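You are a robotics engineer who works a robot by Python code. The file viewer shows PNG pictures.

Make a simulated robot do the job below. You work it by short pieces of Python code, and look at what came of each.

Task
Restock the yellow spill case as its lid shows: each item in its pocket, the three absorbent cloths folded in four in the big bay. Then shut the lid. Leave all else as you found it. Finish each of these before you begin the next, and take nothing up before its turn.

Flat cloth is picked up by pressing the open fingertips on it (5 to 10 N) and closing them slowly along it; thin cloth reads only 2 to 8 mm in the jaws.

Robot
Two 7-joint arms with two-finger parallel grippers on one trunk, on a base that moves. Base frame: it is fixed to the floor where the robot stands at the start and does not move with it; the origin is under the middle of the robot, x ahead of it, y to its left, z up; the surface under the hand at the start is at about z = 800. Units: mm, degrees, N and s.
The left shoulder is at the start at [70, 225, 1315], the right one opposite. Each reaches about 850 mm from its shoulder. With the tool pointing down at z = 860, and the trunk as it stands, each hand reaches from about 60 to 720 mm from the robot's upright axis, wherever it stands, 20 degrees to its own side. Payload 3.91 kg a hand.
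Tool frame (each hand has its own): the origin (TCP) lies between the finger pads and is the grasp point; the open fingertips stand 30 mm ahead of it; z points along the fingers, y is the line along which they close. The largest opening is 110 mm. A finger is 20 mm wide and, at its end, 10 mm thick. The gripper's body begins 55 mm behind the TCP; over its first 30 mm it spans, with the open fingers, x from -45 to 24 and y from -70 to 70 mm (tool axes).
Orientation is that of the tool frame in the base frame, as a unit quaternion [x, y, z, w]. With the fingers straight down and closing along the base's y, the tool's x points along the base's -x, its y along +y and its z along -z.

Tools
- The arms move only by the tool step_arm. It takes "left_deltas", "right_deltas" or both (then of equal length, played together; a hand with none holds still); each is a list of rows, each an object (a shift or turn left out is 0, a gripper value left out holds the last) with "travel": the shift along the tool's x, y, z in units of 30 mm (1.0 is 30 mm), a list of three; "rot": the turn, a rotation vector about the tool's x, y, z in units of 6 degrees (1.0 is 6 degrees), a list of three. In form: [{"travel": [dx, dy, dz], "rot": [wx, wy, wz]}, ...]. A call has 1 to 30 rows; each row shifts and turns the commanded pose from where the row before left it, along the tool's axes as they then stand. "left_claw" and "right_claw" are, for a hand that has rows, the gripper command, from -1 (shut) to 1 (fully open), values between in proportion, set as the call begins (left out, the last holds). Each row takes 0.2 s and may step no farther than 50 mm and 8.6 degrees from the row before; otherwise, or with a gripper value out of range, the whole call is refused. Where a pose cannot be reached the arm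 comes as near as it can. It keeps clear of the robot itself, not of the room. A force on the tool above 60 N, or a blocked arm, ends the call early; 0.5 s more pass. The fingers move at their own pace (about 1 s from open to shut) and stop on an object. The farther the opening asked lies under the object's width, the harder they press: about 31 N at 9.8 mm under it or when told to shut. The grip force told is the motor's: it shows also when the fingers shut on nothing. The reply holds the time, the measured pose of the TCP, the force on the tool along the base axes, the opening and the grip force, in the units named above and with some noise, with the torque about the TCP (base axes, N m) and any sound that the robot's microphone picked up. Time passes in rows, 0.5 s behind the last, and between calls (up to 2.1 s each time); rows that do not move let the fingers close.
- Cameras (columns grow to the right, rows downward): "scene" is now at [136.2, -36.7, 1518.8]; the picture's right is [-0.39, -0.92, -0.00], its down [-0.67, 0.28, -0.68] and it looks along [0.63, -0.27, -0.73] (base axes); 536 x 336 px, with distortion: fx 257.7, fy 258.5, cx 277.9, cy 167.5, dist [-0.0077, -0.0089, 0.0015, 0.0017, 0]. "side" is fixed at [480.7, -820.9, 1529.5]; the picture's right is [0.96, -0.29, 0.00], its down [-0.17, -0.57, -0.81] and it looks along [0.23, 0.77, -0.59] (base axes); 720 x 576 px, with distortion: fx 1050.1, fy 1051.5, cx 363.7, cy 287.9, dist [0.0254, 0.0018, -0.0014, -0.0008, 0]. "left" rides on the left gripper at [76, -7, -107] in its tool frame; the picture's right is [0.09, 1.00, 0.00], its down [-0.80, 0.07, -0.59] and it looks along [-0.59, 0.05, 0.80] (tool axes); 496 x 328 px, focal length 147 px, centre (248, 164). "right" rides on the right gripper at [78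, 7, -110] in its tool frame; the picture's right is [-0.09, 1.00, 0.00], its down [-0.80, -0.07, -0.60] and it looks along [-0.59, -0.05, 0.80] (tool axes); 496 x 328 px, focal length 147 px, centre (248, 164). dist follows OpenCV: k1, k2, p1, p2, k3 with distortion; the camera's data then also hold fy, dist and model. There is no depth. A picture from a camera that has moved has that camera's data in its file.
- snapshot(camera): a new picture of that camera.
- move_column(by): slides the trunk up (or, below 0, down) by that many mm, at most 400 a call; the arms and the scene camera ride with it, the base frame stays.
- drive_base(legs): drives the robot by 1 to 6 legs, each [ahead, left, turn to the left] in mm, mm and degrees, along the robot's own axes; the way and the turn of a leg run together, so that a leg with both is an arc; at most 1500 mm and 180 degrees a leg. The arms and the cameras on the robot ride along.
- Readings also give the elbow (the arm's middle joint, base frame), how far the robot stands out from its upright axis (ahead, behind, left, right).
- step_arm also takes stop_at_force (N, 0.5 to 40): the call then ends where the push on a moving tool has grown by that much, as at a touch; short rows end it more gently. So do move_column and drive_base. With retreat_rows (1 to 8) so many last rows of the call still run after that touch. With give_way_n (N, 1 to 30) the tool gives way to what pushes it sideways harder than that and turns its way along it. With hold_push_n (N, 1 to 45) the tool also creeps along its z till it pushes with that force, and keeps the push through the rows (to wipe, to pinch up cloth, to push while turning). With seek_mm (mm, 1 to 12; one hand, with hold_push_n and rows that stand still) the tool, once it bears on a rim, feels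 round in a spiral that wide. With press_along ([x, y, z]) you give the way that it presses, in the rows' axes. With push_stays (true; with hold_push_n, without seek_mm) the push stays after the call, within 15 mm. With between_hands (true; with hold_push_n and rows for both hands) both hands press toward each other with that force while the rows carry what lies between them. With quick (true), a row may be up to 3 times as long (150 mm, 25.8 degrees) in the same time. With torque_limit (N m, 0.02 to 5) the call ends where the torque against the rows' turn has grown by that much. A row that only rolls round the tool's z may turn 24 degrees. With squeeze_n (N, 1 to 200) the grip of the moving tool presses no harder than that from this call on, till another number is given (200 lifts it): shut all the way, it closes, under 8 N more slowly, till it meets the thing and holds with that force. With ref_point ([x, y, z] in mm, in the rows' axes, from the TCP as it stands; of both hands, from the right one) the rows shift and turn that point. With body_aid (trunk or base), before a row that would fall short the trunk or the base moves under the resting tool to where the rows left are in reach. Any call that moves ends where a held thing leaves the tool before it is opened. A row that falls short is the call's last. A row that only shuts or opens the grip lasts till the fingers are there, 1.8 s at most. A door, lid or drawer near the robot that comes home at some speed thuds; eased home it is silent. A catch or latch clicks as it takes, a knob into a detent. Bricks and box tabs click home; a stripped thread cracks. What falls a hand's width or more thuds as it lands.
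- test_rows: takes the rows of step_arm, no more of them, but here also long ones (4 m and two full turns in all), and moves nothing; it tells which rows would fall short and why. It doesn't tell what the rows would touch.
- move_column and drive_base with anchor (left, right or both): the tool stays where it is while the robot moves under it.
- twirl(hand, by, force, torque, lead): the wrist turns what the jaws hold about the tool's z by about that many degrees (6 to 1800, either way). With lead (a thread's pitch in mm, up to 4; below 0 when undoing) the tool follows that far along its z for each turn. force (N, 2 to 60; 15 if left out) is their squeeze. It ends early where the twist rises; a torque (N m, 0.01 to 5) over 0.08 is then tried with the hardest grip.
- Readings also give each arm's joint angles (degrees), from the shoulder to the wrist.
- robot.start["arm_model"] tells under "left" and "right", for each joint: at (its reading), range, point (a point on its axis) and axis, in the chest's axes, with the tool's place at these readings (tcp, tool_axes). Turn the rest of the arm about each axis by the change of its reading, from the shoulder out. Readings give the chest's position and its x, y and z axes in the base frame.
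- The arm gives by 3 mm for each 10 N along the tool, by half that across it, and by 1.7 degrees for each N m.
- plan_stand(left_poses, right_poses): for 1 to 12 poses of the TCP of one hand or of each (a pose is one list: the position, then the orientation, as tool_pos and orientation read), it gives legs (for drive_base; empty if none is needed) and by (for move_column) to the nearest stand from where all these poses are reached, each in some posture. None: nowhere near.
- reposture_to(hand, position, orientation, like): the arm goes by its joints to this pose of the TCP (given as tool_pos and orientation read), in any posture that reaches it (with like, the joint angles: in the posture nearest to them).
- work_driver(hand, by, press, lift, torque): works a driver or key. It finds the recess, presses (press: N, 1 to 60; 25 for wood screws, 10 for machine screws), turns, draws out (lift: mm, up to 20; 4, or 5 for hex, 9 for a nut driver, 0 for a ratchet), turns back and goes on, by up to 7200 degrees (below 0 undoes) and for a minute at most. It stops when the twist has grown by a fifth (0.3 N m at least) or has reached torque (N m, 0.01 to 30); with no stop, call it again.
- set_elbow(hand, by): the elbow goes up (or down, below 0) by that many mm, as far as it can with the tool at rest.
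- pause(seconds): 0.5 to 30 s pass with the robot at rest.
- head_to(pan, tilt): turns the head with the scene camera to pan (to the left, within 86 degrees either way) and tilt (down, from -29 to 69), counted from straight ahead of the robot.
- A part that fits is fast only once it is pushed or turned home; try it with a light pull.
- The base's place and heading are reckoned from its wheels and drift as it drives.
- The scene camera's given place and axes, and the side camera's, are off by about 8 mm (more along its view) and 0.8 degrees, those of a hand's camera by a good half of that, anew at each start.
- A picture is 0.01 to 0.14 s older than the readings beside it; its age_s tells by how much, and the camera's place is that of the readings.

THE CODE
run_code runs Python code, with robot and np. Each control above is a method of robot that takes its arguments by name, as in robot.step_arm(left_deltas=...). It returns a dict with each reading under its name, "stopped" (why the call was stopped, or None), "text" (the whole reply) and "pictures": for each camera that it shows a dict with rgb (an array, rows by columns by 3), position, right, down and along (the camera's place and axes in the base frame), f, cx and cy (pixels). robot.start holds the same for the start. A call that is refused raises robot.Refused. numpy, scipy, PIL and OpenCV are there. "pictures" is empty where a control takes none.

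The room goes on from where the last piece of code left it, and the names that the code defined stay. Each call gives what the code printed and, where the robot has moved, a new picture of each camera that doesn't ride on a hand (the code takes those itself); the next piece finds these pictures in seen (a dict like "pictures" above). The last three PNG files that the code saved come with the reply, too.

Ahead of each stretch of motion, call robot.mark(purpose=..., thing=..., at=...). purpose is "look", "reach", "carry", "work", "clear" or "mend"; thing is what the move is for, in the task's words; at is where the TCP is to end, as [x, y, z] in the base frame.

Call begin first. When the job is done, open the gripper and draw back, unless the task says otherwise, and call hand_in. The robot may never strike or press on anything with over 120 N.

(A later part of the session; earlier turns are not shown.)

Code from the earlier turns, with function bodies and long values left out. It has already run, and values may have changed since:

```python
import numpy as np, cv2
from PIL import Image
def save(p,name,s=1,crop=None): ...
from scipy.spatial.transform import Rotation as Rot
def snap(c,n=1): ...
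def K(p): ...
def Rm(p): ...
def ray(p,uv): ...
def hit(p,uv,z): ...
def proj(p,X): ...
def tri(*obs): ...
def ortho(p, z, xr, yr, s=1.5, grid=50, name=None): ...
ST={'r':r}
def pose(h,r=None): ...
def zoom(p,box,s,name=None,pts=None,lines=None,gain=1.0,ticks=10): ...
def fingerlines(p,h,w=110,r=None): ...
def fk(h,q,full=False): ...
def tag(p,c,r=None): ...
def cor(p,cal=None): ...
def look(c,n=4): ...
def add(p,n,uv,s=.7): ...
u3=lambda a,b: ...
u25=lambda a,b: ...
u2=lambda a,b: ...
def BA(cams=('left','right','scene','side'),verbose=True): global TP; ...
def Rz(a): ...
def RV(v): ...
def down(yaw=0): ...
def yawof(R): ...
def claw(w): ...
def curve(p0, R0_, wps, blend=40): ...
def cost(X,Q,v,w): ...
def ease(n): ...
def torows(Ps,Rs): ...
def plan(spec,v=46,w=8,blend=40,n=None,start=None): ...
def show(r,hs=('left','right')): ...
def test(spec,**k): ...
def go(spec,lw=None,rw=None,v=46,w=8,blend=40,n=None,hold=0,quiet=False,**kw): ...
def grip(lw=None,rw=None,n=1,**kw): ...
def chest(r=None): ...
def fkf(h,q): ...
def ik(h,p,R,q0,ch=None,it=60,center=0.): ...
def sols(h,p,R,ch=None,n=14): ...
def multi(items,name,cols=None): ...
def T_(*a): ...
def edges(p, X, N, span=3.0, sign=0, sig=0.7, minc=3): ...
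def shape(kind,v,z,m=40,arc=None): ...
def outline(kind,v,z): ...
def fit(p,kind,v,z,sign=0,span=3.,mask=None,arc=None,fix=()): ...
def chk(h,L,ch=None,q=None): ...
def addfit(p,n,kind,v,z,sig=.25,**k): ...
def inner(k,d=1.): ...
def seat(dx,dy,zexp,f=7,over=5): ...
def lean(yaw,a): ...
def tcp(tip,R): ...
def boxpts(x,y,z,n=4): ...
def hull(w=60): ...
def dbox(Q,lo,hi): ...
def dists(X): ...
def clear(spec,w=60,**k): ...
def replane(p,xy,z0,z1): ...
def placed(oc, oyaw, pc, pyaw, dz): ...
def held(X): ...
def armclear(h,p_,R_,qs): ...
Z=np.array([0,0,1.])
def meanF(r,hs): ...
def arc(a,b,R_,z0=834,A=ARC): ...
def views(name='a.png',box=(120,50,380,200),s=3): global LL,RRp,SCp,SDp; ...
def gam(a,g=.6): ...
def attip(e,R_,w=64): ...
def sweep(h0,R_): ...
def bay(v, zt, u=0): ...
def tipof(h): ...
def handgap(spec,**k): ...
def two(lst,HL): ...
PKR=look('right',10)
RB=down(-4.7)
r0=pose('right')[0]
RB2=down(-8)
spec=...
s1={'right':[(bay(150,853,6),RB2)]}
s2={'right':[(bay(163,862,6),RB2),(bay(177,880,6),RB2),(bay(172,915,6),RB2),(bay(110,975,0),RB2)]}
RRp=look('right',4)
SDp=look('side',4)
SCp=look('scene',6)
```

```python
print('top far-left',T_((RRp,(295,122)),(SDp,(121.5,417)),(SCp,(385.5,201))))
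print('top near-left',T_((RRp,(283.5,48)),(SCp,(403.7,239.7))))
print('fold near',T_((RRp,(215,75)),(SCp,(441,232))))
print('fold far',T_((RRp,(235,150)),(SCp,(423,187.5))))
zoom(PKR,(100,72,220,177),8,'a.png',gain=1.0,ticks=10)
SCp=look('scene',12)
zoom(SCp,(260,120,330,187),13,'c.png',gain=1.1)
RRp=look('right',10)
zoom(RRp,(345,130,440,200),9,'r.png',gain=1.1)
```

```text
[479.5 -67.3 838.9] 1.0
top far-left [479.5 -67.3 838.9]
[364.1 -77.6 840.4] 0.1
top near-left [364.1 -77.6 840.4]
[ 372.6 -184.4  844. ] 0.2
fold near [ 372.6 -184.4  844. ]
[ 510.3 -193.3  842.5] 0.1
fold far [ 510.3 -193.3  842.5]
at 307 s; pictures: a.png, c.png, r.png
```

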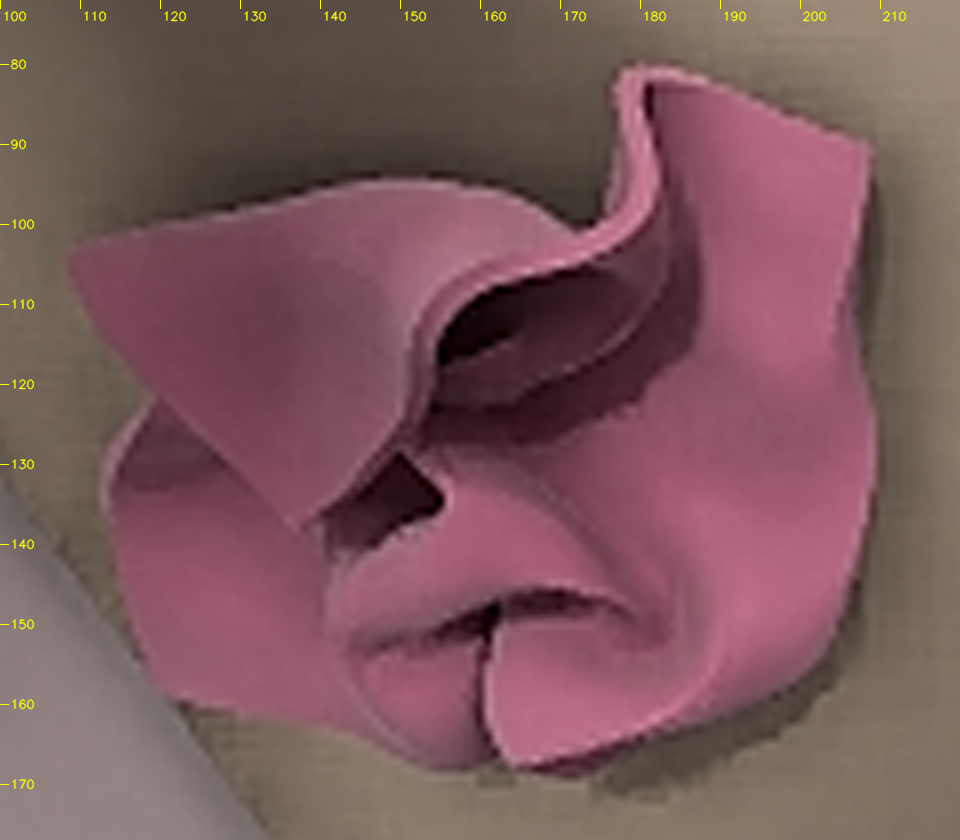

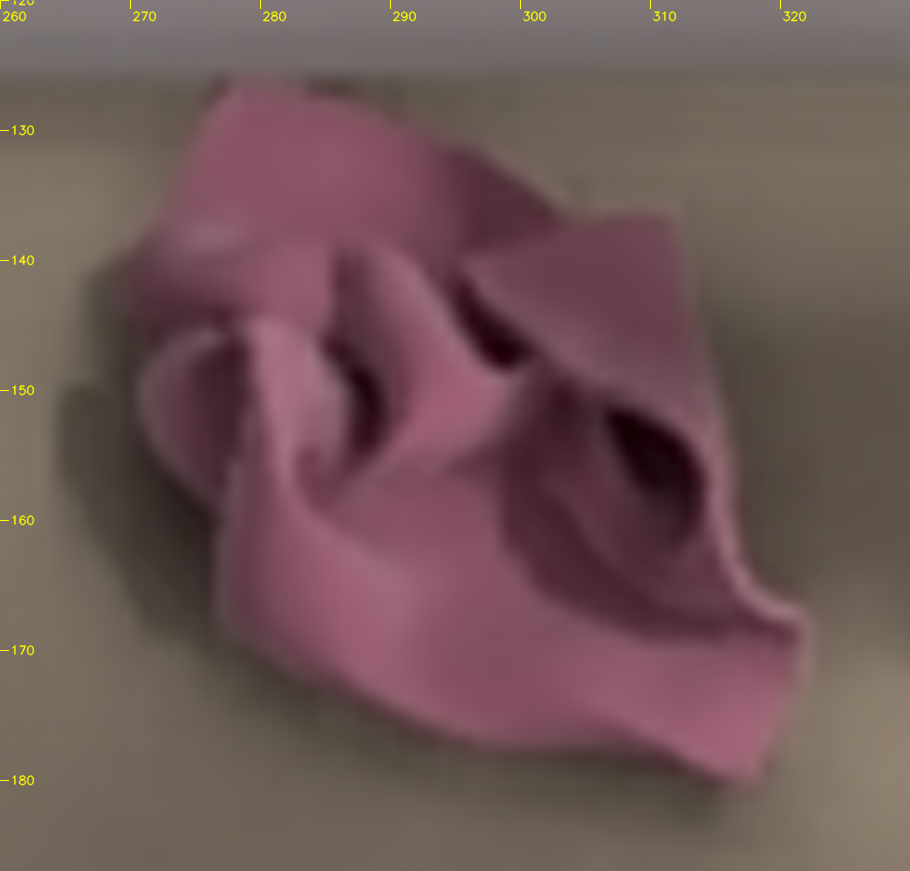

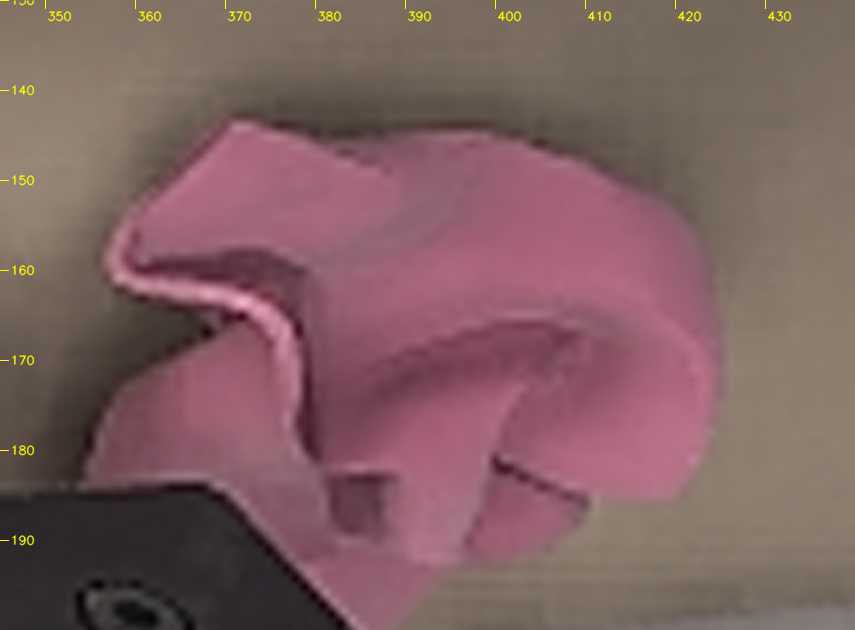

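```python
P1=T_((PKR,(208.5,90)),(SCp,(317.7,180.3)),(RRp,(371,143.5)))
print('bend',T_((PKR,(179,81)),(SCp,(322,167.5)),(RRp,(357.5,159))))
print('edge2',T_((PKR,(178,101)),(SCp,(316.5,164)),(RRp,(375,165))))
print('edge3',T_((PKR,(156,110)),(SCp,(314,153))))
print('tip',T_((PKR,(137.5,138)),(SCp,(295.5,140.5))))
print('P2',T_((PKR,(108.5,103.5)),(SCp,(311.5,136.5))))
a=ortho(PKR,806,(560,760),(50,270),3,grid=20);b=ortho(SCp,806,(560,760),(50,270),3,grid=20)
Image.fromarray(np.hstack([a,b])).save('o.png')
zoom(look('side',6),(190,215,300,330),7,'s.png')
```

```text
[584.4 107.3 811.1] 0.8
[626.4  85.8 812.6] 1.0
bend [626.4  85.8 812.6]
[627.  108.3 840.3] 0.4
edge2 [627.  108.3 840.3]
[657.9 112.2 857.5] 0.2
edge3 [657.9 112.2 857.5]
[736.7 158.7 830.7] 0.0
tip [736.7 158.7 830.7]
[763.3  96.3 811.9] 0.6
P2 [763.3  96.3 811.9]
at 307 s; pictures: o.png, s.png
```

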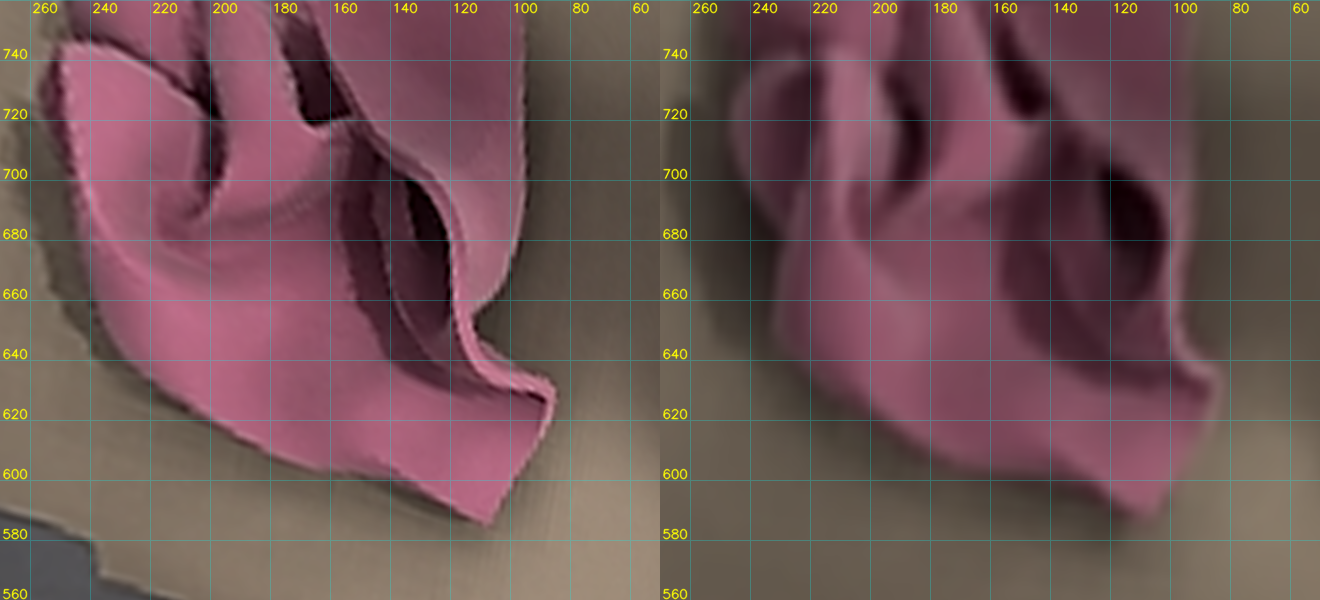

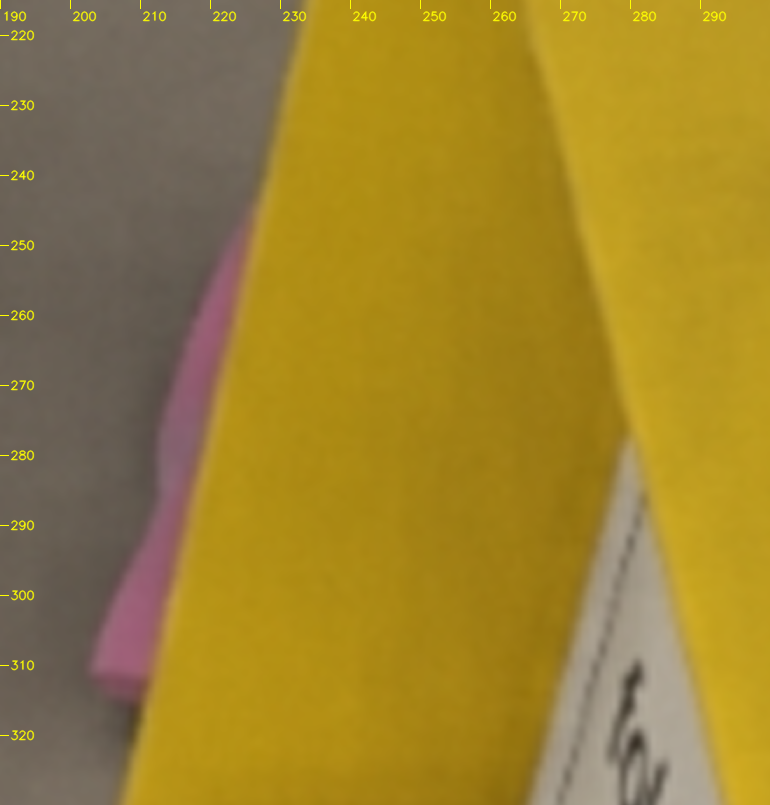

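```python
pp=np.array([614.,126.5,0]);RP=down(153)
spec={'left':[(np.array([570,190,925.]),down(140)),(pp+np.array([-8,4,880]),RP),(pp+Z*836,RP)]}
test(spec);clear(spec,w=40)
lift={'left':spec['left']+[(pp+np.array([-25,5,900]),RP),(np.array([540,200,1050.]),down(125)),(np.array([480,360,1195.]),down(90))]}
test(lift);clear(lift,w=5)
```

```text
11 rows: left hand would fall short: row 8, 9, 10, 11 (row 8: the arm would meet the robot's body; short by 16.0 mm and 3.0 degrees; no clear posture reaches the last pose from here; it does with the base 71.0 mm ahead and -71.0 to the left; with body_aid the robot looks for a place from which the rows are in reach)
left 11 rows; clearance {'lid': (104, 'body', 11), 'case': (113, 'body', 11), 'wall': (102, 'cam', 11), 'bottles': (324, 'body', 11)}
21 rows: left hand would fall short: row 8, 9, 10 (row 8: the arm can't take that pose from this posture; short by 11.0 mm and 2.0 degrees; another posture of the arm reaches the last pose; with body_aid the robot looks for a place from which the rows are in reach)
left 21 rows; clearance {'lid': (105, 'body', 10), 'case': (117, 'body', 10), 'wall': (106, 'cam', 10), 'bottles': (324, 'body', 11)}
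at 307 s; pictures: scene, side
```

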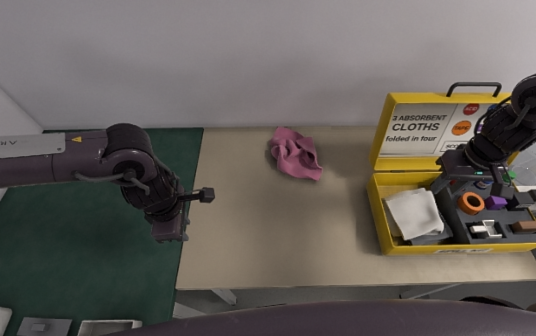

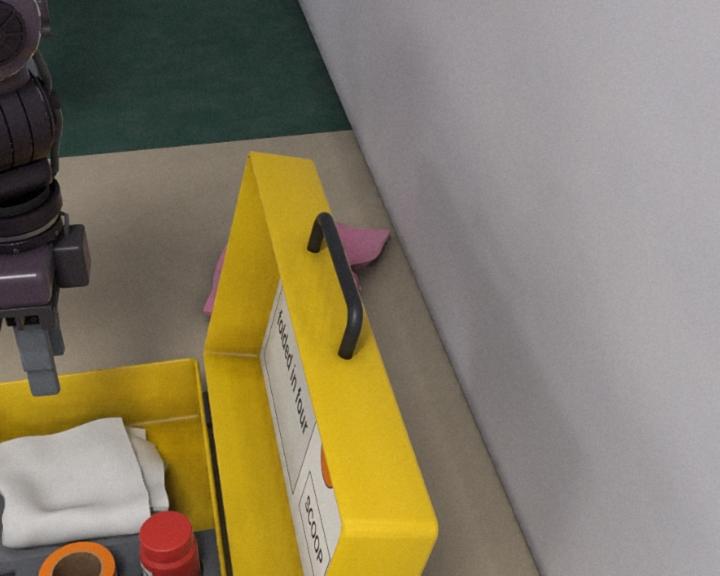

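```python
def pq(p,R): return list(map(float,p))+list(Rot.from_matrix(R).as_quat())
print(robot.plan_stand(left_poses=[pq(pp+Z*834,RP),pq([480,360,1195],down(90))]))
r=ST['r'];print({k:v for k,v in r.items() if k not in('text','pictures')})
c,Rc=chest()
ql=np.array([95.0,47.2,-119.8,119.7,-65.3,-9.7,-110.9]);qr=np.array([94.2,35.3,-109.5,99.7,-72.5,0.5,68.5])
for d in ([0,0,0],[30,-80,0],[40,-90,0],[20,-110,0]):
    ch=(c+np.array(d),Rc);print(d)
    chk('left',[('pinch',pp+Z*834,RP),('top',np.array([480,360,1195.]),down(90)),('lay',np.array([370,350,846.]),down(85))],ch,ql)
    chk('right',[('air',np.array([480,290,950.]),lean(90,-55)),('top',np.array([480,120,1100.]),down(90)),('far',np.array([620,110,930.]),down(85)),('lay',np.array([360,115,846.]),down(85))],ch,qr)
```

```text
{'stopped': None, 'text': 'legs: [[150.0, -75.0, 0.0]]\nby: -100.0', 'legs': [[150.0, -75.0, 0.0]], 'by': -100.0, 'pictures': {}}
{'stopped': None, 't': 306.7, 'left_tool_pos': [420.7, 478.9, 941.1], 'left_orientation': [-0.705, 0.709, 0.002, -0.001], 'left_wrist_force': [-2.8, -1.9, 0.5], 'left_moment': [0.18, -0.29, 0.12], 'left_grip_width': 29.9, 'left_grip_force': 0.1, 'left_joint angles': [94.8, 47.1, -119.9, 119.4, -65.2, -9.7, -111.1], 'left_elbow': [338.0, 726.0, 1328.0], 'right_tool_pos': [432.3, -143.8, 1005.8], 'right_orientation': [0.07, 0.998, 0.001, 0.0], 'right_wrist_force': [-0.1, 1.4, 0.4], 'right_moment': [0.03, 0.13, 0.14], 'right_grip_width': 35.7, 'right_grip_force': 0.0, 'right_joint angles': [99.0, 86.5, -108.4, 107.9, -80.6, -2.4, 119.2], 'right_elbow': [161.0, -231.0, 1319.0], "right joints allow a turn about the tool's z of": [50.0, -290.0], 'trunk travel left (down, up)': [-814.0, 126.0], 'robot x, y, heading': [52.4, 294.5, 0.3], 'stands out': [440.0, 260.0, 510.0,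 590.0], 'chest position': [56.2, 291.2, 1319.3], 'chest axes': [[1.0, 0.0018, -0.0034], [-0.0018, 1.0, 0.0009], [0.0034, -0.0009, 1.0]], 'head pan, tilt': [-6.0, 57.0]}
[0, 0, 0]
pinch [  72.  -23. -147.    4.    2.   65.   10.] err 277.6 margin 0 [ 374.  392. 1219.]
top [ 139.   19. -122.  109.  -62.   39.  -94.] err 0.0 margin 22 [ 316.  602. 1532.]
lay [  77.   20. -119.  106.  -61.  -21. -101.] err 0.0 margin 23 [ 399.  604. 1243.]
air [ 61.  47. -93. 101. -28.  15.  47.] err 0.0 margin 43 [ 313. -137. 1213.]
top [ 127.   39. -126.  117.  -67.   20.   73.] err 0.0 margin 17 [ 323. -107. 1457.]
far [  92.   24. -120.   69.  -63.   12.   53.] err 0.0 margin 21 [ 404.  -35. 1317.]
lay [  70.   48. -113.  115.  -60.  -28.   67.] err 0.0 margin 24 [ 320. -142. 1239.]
[30, -80, 0]
pinch [  73.  -23. -145.   23.  -52.   33.  -46.] err 72.8 margin 0 [ 405.  311. 1222.]
top [ 144.   35. -125.  121.  -68.   36. -101.] err 0.0 margin 16 [ 310.  597. 1519.]
lay [  71.   39. -116.  116.  -61.  -29. -112.] err 0.0 margin 23 [ 380.  613. 1233.]
air [ 59.  37. -93. 102. -27.   4.  51.] err 0.0 margin 42 [ 366. -175. 1188.]
top [ 127.   27. -122.  119.  -62.   22.   89.] err 0.0 margin 22 [ 379. -130. 1477.]
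far [  92.   16. -120.   74.  -62.   10.   65.] err 0.0 margin 22 [ 445.  -79. 1322.]
lay [  73.   30. -118.  115.  -61.  -29.   87.] err 0.0 margin 23 [ 406. -145. 1231.]
[40, -90, 0]
pinch [  72.  -23. -130.   26.  -59.   20.  -56.] err 7.7 margin 0 [ 414.  298. 1225.]
top [ 145.   38. -125.  123.  -69.   36. -101.] err 0.0 margin 15 [ 312.  599. 1516.]
lay [  70.   42. -116.  118.  -61.  -31. -114.] err 0.0 margin 23 [ 379.  615. 1230.]
air [ 58.  36. -93. 103. -26.   2.  51.] err 0.0 margin 41 [ 377. -181. 1183.]
top [ 127.   25. -121.  121.  -61.   22.   92.] err 0.0 margin 23 [ 390. -133. 1480.]
far [  93.   16. -120.   76.  -62.    9.   67.] err 0.0 margin 22 [ 455.  -87. 1324.]
lay [  73.   27. -119.  115.  -62.  -29.   90.] err 0.0 margin 22 [ 421. -143. 1229.]
[20, -110, 0]
pinch [  73.  -23. -138.   24.  -55.   27.  -54.] err 5.0 margin 0 [ 395.  280. 1225.]
top [ 145.   39. -128.  120.  -71.   35. -107.] err 0.0 margin 13 [ 292.  584. 1512.]
lay [  70.   46. -114.  116.  -60.  -29. -119.] err 0.0 margin 24 [ 348.  611. 1237.]
air [ 59.  31. -93.  98. -27.   3.  52.] err 0.0 margin 46 [ 371. -179. 1183.]
top [ 126.   21. -121.  115.  -60.   23.   91.] err 0.0 margin 24 [ 380. -130. 1480.]
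far [  92.   10. -120.   68.  -62.   12.   65.] err 0.0 margin 22 [ 440.  -78. 1318.]
lay [  75.   23. -119.  111.  -61.  -25.   91.] err 0.0 margin 23 [ 413. -140. 1236.]
at 307 s; pictures: scene, side
```

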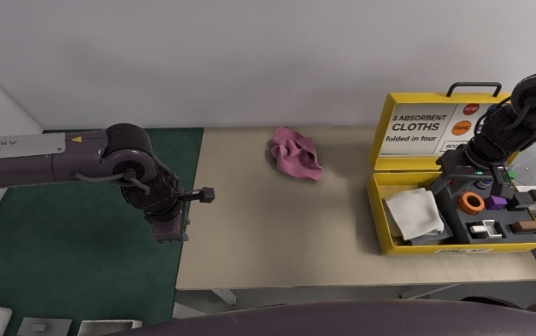

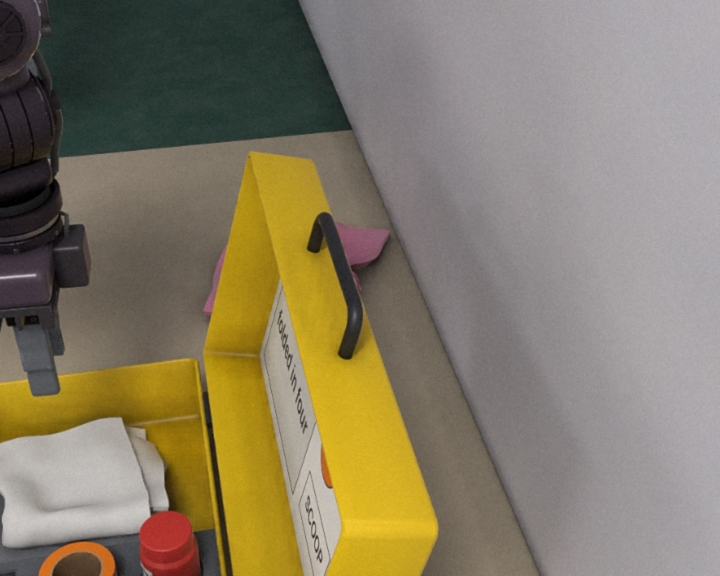

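```python
robot.mark(purpose='reach',thing='pink absorbent cloth',at=list(pp+Z*835))
r=robot.drive_base(legs=[[50,-125,0]]);ST['r']=r;show(r,['left','right']);print(r['robot x, y, heading'])
SCp=look('scene',8);LL=look('left',4)
spec={'left':[(np.array([575,180,925.]),down(140)),(pp+np.array([-8,4,880]),RP),(pp+Z*836,RP)]}
test(spec);clear(spec,w=40)
ortho(SCp,810,(540,860),(30,330),3,grid=20,name='o.png')
```

```text
left [471.2 354.5 941.1] yaw 89.8 z [-0.004  0.001 -1.   ] F [-3.8, -0.9, -0.8] w 29.9 0.1 q [94.8, 47.2, -119.9, 119.5, -65.2, -9.7, -111.1]
right [ 484.2 -268.  1004.7] yaw -7.9 z [-0.006 -0.002 -1.   ] F [0.2, 0.5, 1.7] w 35.7 0.0 q [98.8, 86.1, -108.5, 107.7, -80.7, -2.5, 119.4]
 t 308.6 stopped None [] chest [107.2, 165.8, 1319.3]
[104.8, 167.3, 0.2]
10 rows: every row is in reach
left 10 rows; clearance {'lid': (104, 'body', 10), 'case': (113, 'body', 10), 'wall': (102, 'cam', 10), 'bottles': (324, 'body', 10)}
at 309 s; pictures: scene, side, o.png
```

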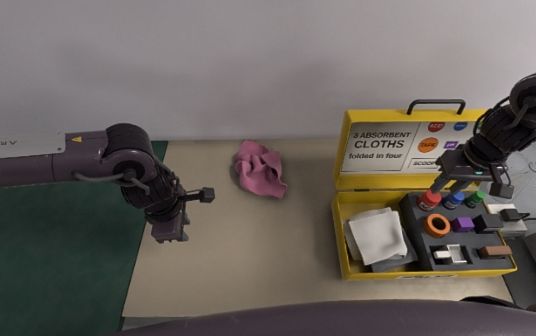

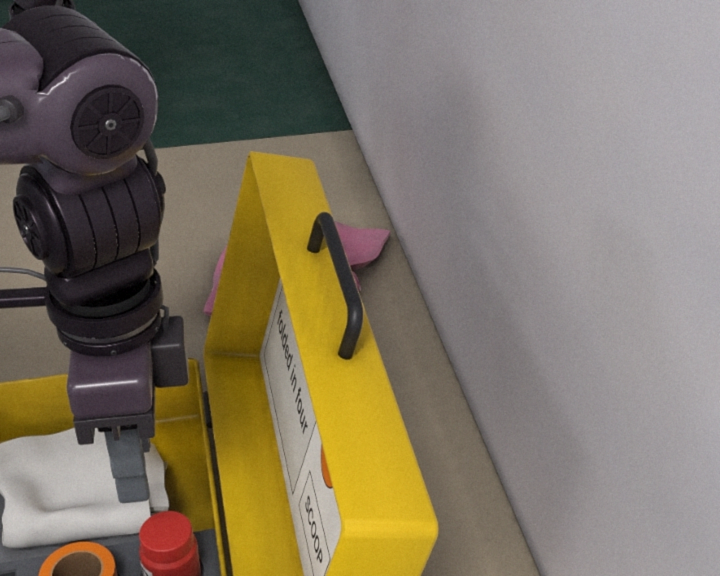

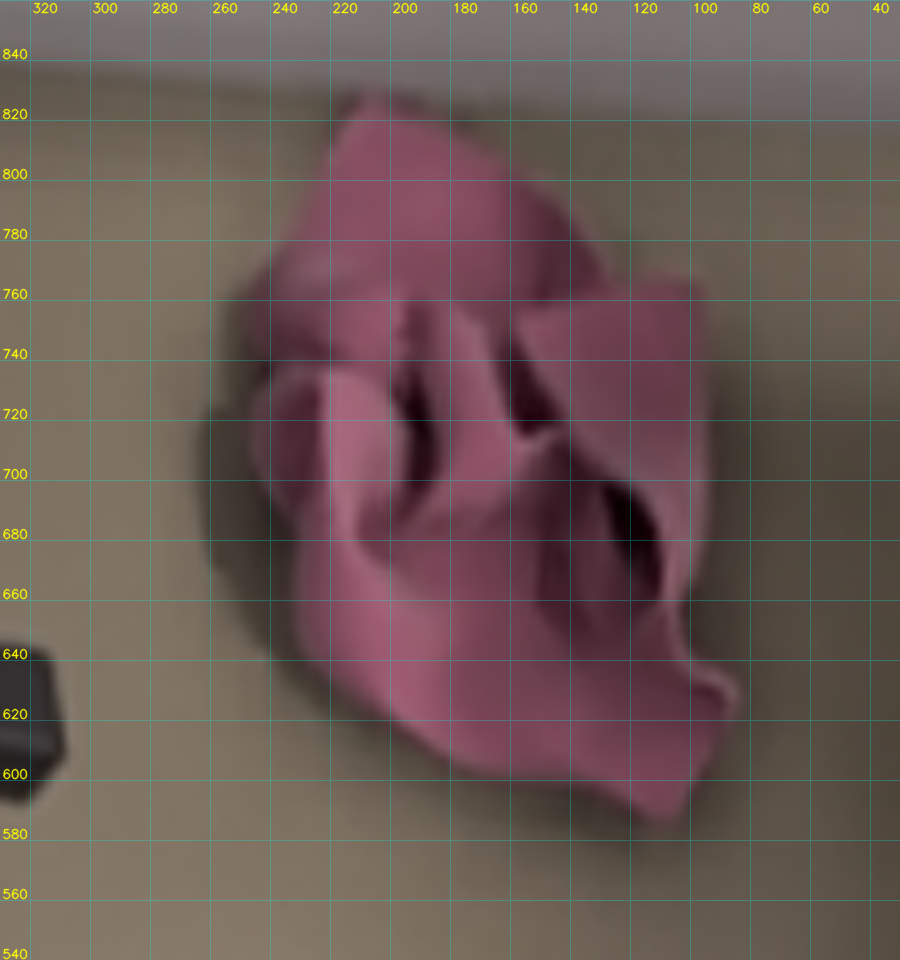

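```python
go(spec,lw=40,v=34,blend=22)
LL=look('left',4);SDp=look('side',4);SCp=look('scene',4)
zoom(LL,(150,50,350,200),5,'l.png',gain=1.3)
zoom(SDp,(170,215,300,345),6,'s.png')
```

```text
left [614.4 126.4 837.1] yaw 153.0 z [ 0.002  0.001 -1.   ] F [-2.5, 1.4, 5.3] w 39.4 0.0 q [72.5, -8.3, -110.9, 45.0, -64.8, -0.1, -60.7]
 t 311.5 stopped None ["left joints allow a turn about the tool's z of: [140.0, -300.0]"] chest [106.9, 165.2, 1319.4]
at 311 s; pictures: scene, side, l.png, s.png
```

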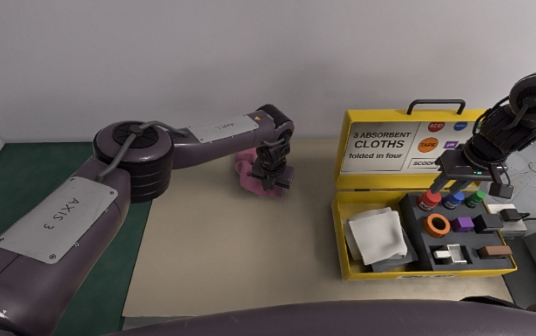

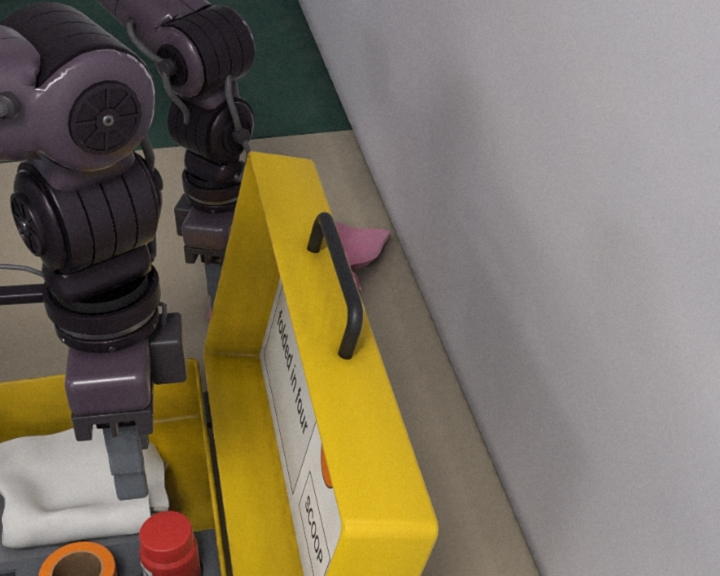

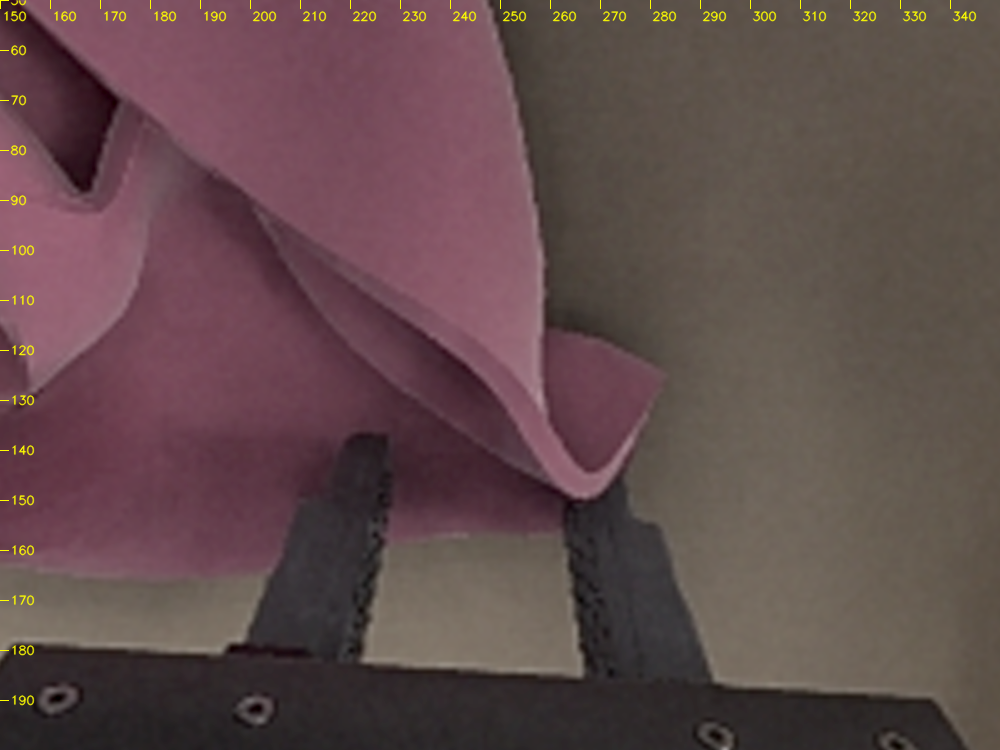

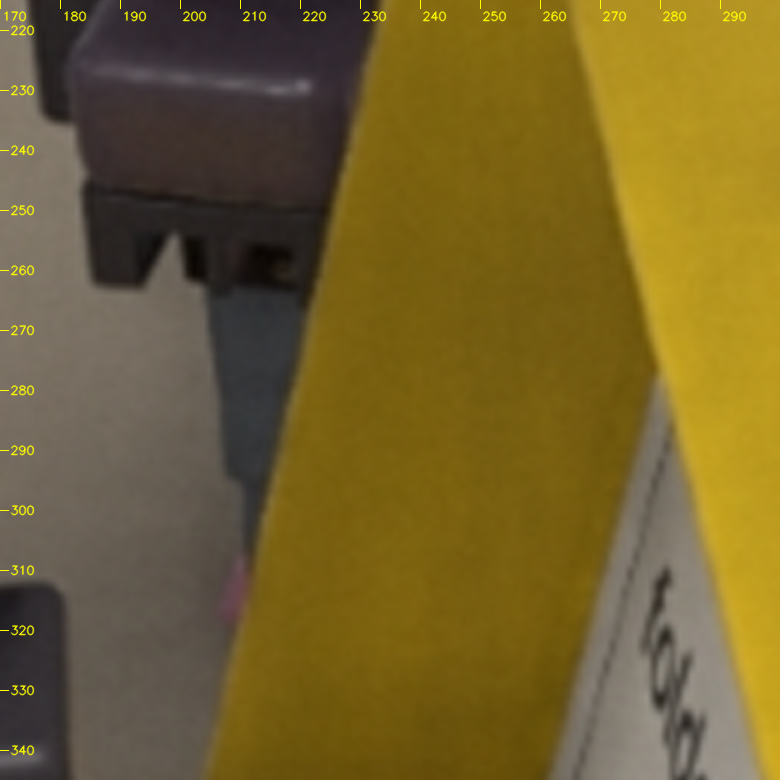

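```python
robot.mark(purpose='work',thing='pink absorbent cloth',at=list(pp+Z*836))
grip(lw=40,n=3,hold_push_n=8,push_stays=True)
grip(lw=0,n=6,hold_push_n=8,squeeze_n=28)
LL=look('left',4)
zoom(LL,(150,50,350,200),5,'l.png',gain=1.3)
```

```text
left [614.2 126.5 836.5] yaw 153.0 z [ 0.003  0.003 -1.   ] F [-2.3, 1.5, 7.5] w 39.4 0.1 q [72.4, -8.4, -111.0, 44.8, -64.8, -0.2, -60.7]
 t 312.2 stopped None ["left joints allow a turn about the tool's z of: [140.0, -300.0]"] chest [106.4, 165.1, 1319.4]
left [615.  125.7 836.5] yaw 153.0 z [ 0.007  0.004 -1.   ] F [-0.6, -0.3, 7.0] w 4.6 31.1 q [72.4, -8.6, -111.0, 44.5, -64.8, -0.3, -60.7]
 t 315.8 stopped None ["left joints allow a turn about the tool's z of: [140.0, -300.0]"] chest [106.8, 165.1, 1319.3]
at 316 s; pictures: scene, side, l.png
```

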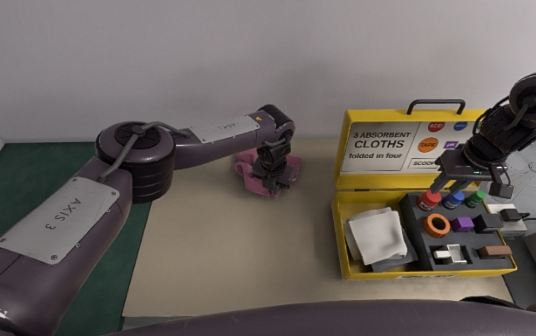

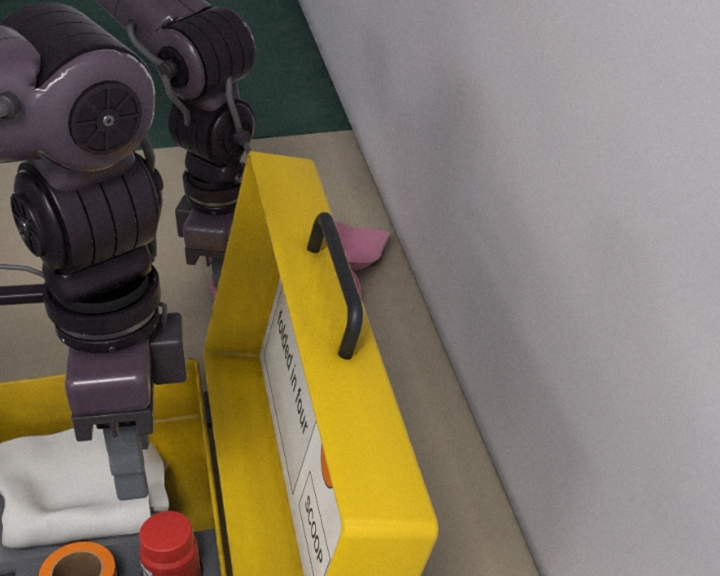

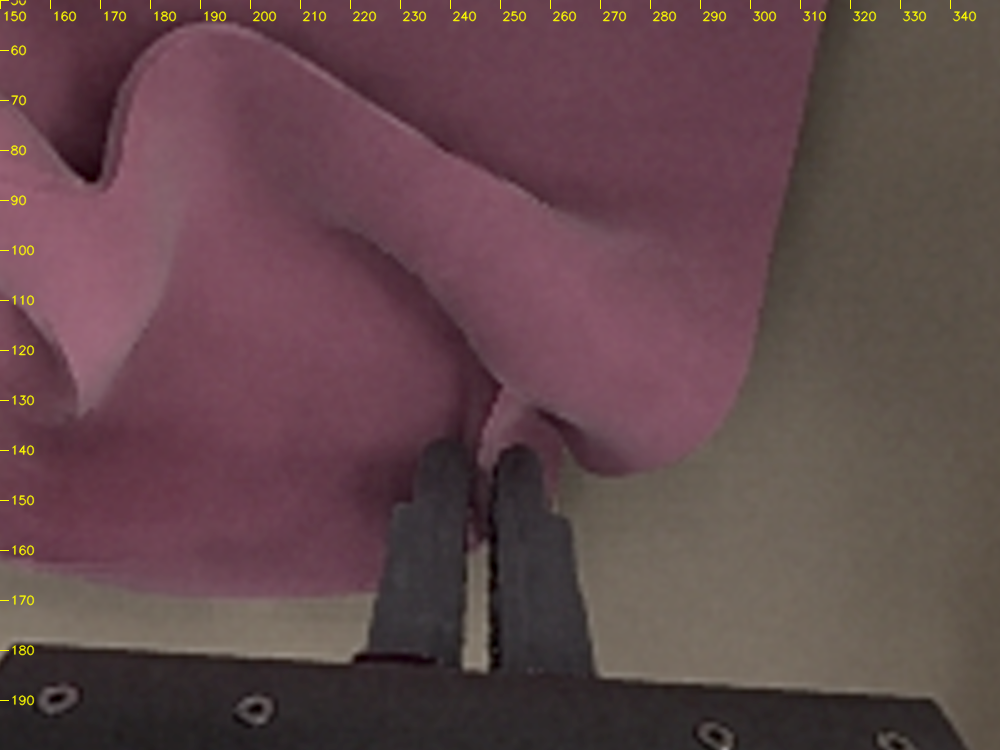

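```python
l0=pose('left')[0]
spec={'left':[(l0+np.array([-22,8,60]),RP),(np.array([535,200,1040.]),down(128)),(np.array([480,330,1170.]),down(90))],
      'right':[(np.array([440,-160,1040.]),lean(25,-8)),(np.array([420,-30,1050.]),lean(65,-25)),(np.array([440,110,1010.]),lean(90,-45))]}
test(spec);clear(spec,w=40);handgap(spec)
```

```text
15 rows: every row is in reach
left 15 rows; clearance {'lid': (103, 'body', 0), 'case': (112, 'body', 0), 'wall': (102, 'cam', 0), 'bottles': (323, 'body', 0)}
right 15 rows; clearance {'lid': (59, 'body', 0), 'case': (100, 'finger', 0), 'wall': (248, 'wrist', 0), 'bottles': (55, 'finger', 0)}
gap between hands [276. 261. 240. 227. 212. 200. 194. 191. 193. 199. 196. 189. 188. 195.
 203. 209.]
at 316 s; pictures: scene, side
```

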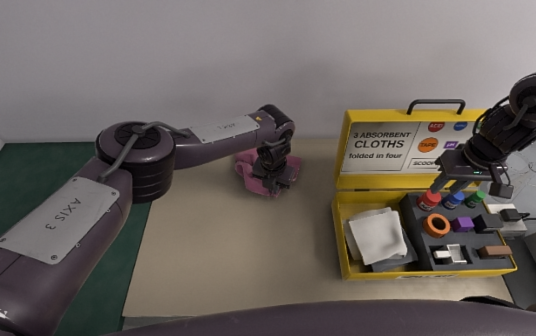

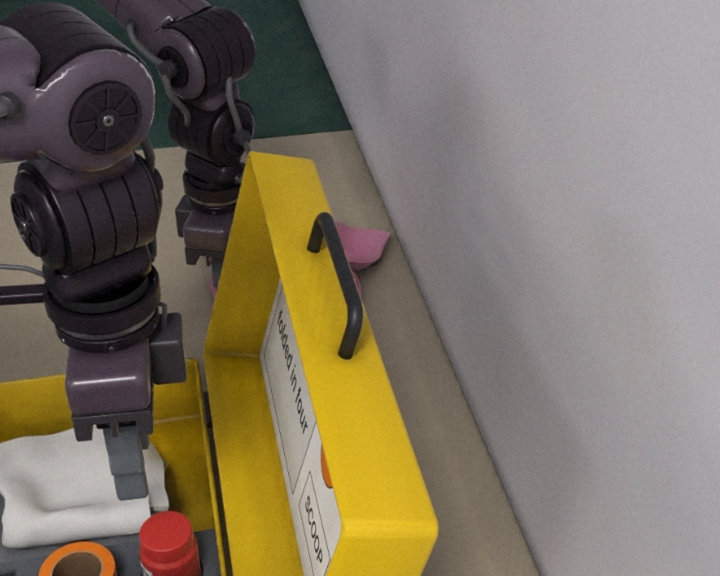

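```python
robot.mark(purpose='work',thing='pink absorbent cloth',at=[480,330,1170])
go(spec,v=36,w=7,blend=40)
LL=look('left',5);RRp=look('right',6);SDp=look('side',4);SCp=look('scene',6)
zoom(RRp,(150,40,350,220),5,'r.png',gain=1.2)
zoom(LL,(170,70,330,190),5,'l.png',gain=1.3)
zoom(SCp,(110,120,250,260),6,'c.png',gain=1.2)
```

```text
left [ 480.2  333.1 1167. ] yaw 90.0 z [-0.006 -0.006 -1.   ] F [-2.3, 0.1, -0.7] w 4.1 31.1 q [138.0, 43.0, -120.1, 127.4, -73.1, 29.8, -100.5]
right [ 439.9  110.1 1009.8] yaw 89.9 z [-0.     0.705 -0.71 ] F [-0.6, 0.9, 1.1] w 35.7 0.1 q [86.0, 64.1, -113.4, 130.0, -30.6, 4.4, 58.3]
 t 320.3 stopped None ["left joints allow a turn about the tool's z of: [70.0, -270.0]", "right joints allow a turn about the tool's z of: [110.0, -230.0]"] chest [106.8, 167.7, 1318.9]
at 324 s; pictures: scene, side, r.png, l.png, c.png
```

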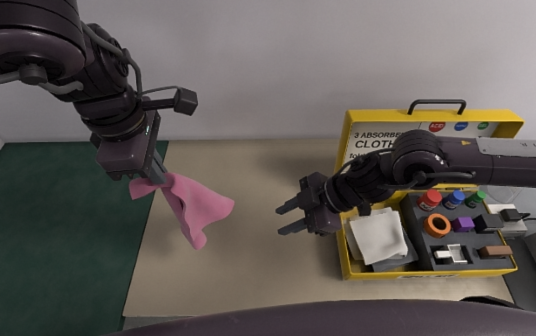

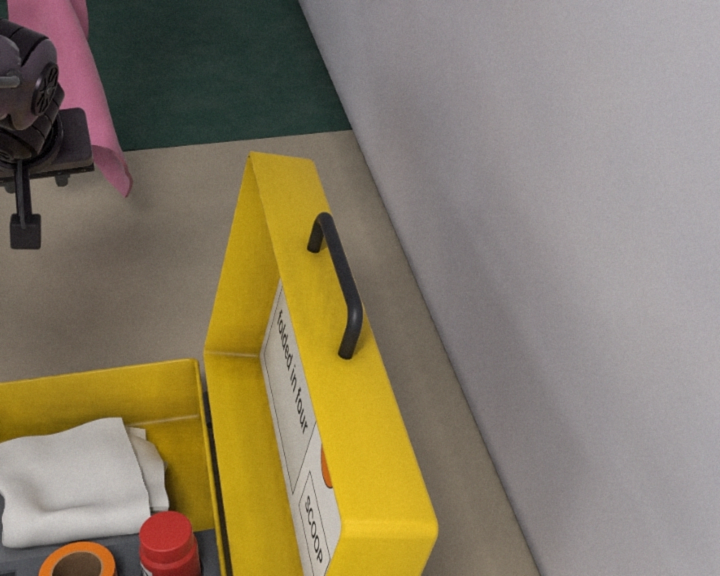

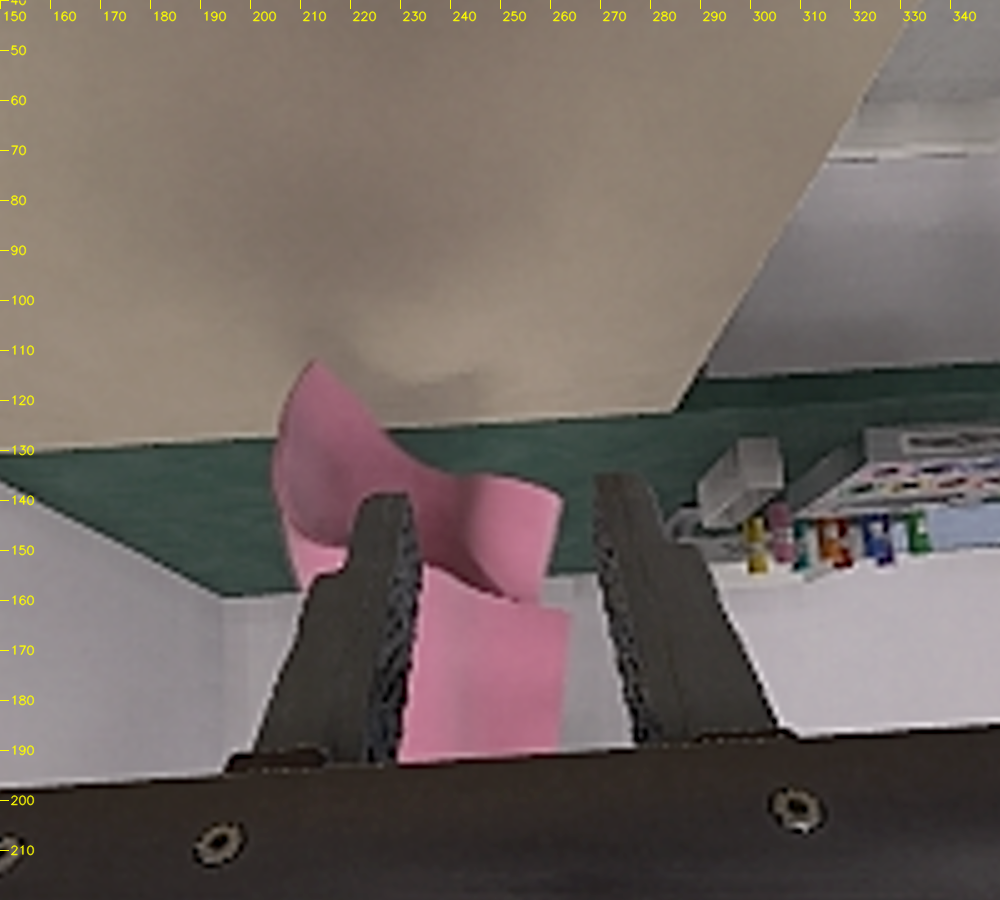

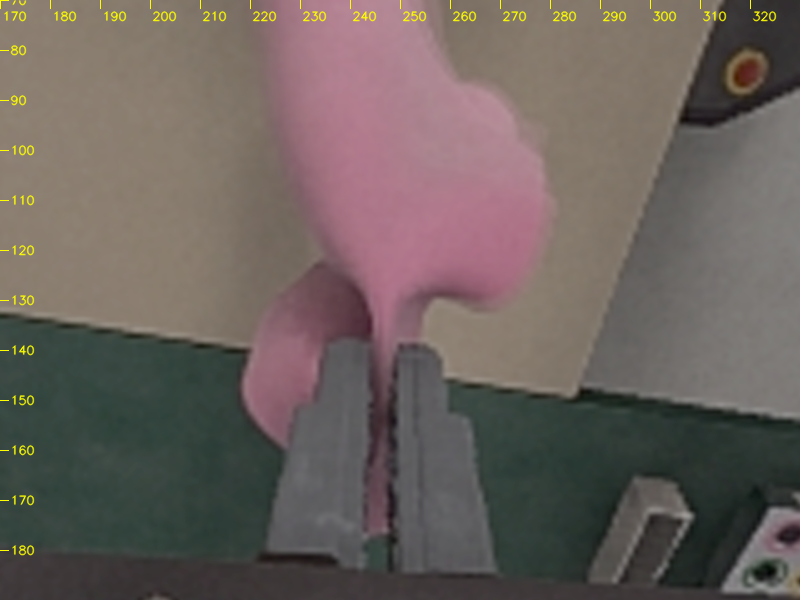

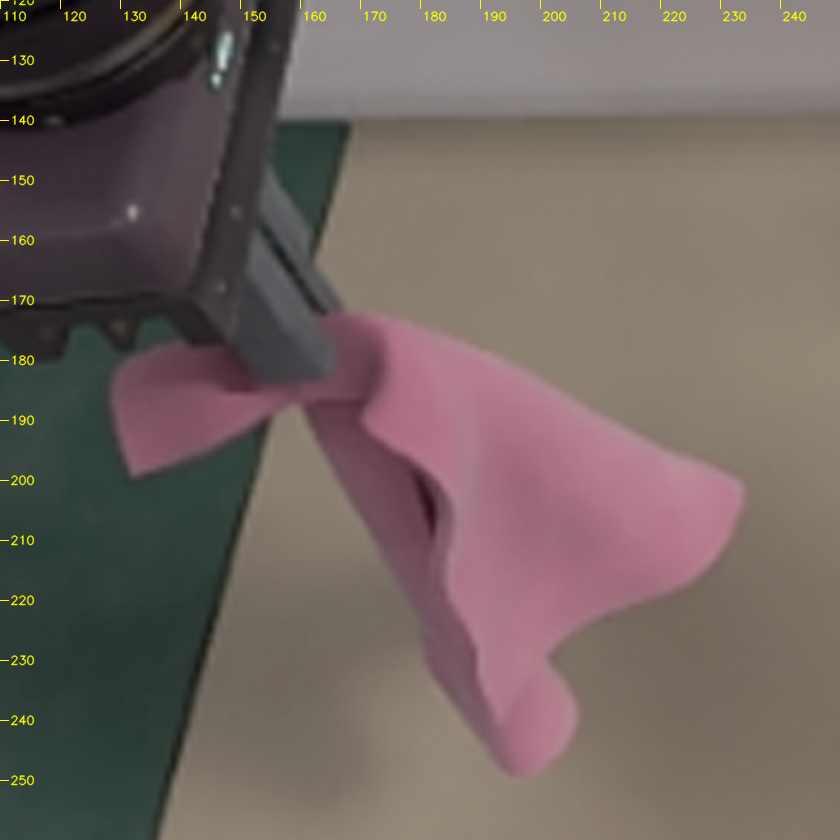

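```python
LL=look('left',10);RRp=look('right',10);SCp=look('scene',12);SDp=look('side',6)
zoom(LL,(200,0,300,135),7,'l.png',gain=1.0)
zoom(SCp,(165,185,240,255),12,'c.png',gain=1.0)
zoom(SDp,(0,0,160,210),4,'s.png')
print('P3',T_((RRp,(213,112)),(SDp,(128,196))))
print('Q',T_((RRp,(264,162)),(SCp,(193,242))))
print('P4',T_((RRp,(262,139)),(SCp,(197,249))))
```

```text
[528.1 299.7 852.8] 0.3
P3 [528.1 299.7 852.8]
[418.4 315.1 977.9] 0.4
Q [418.4 315.1 977.9]
[419.2 320.8 922.2] 0.2
P4 [419.2 320.8 922.2]
at 324 s; pictures: l.png, c.png, s.png
```

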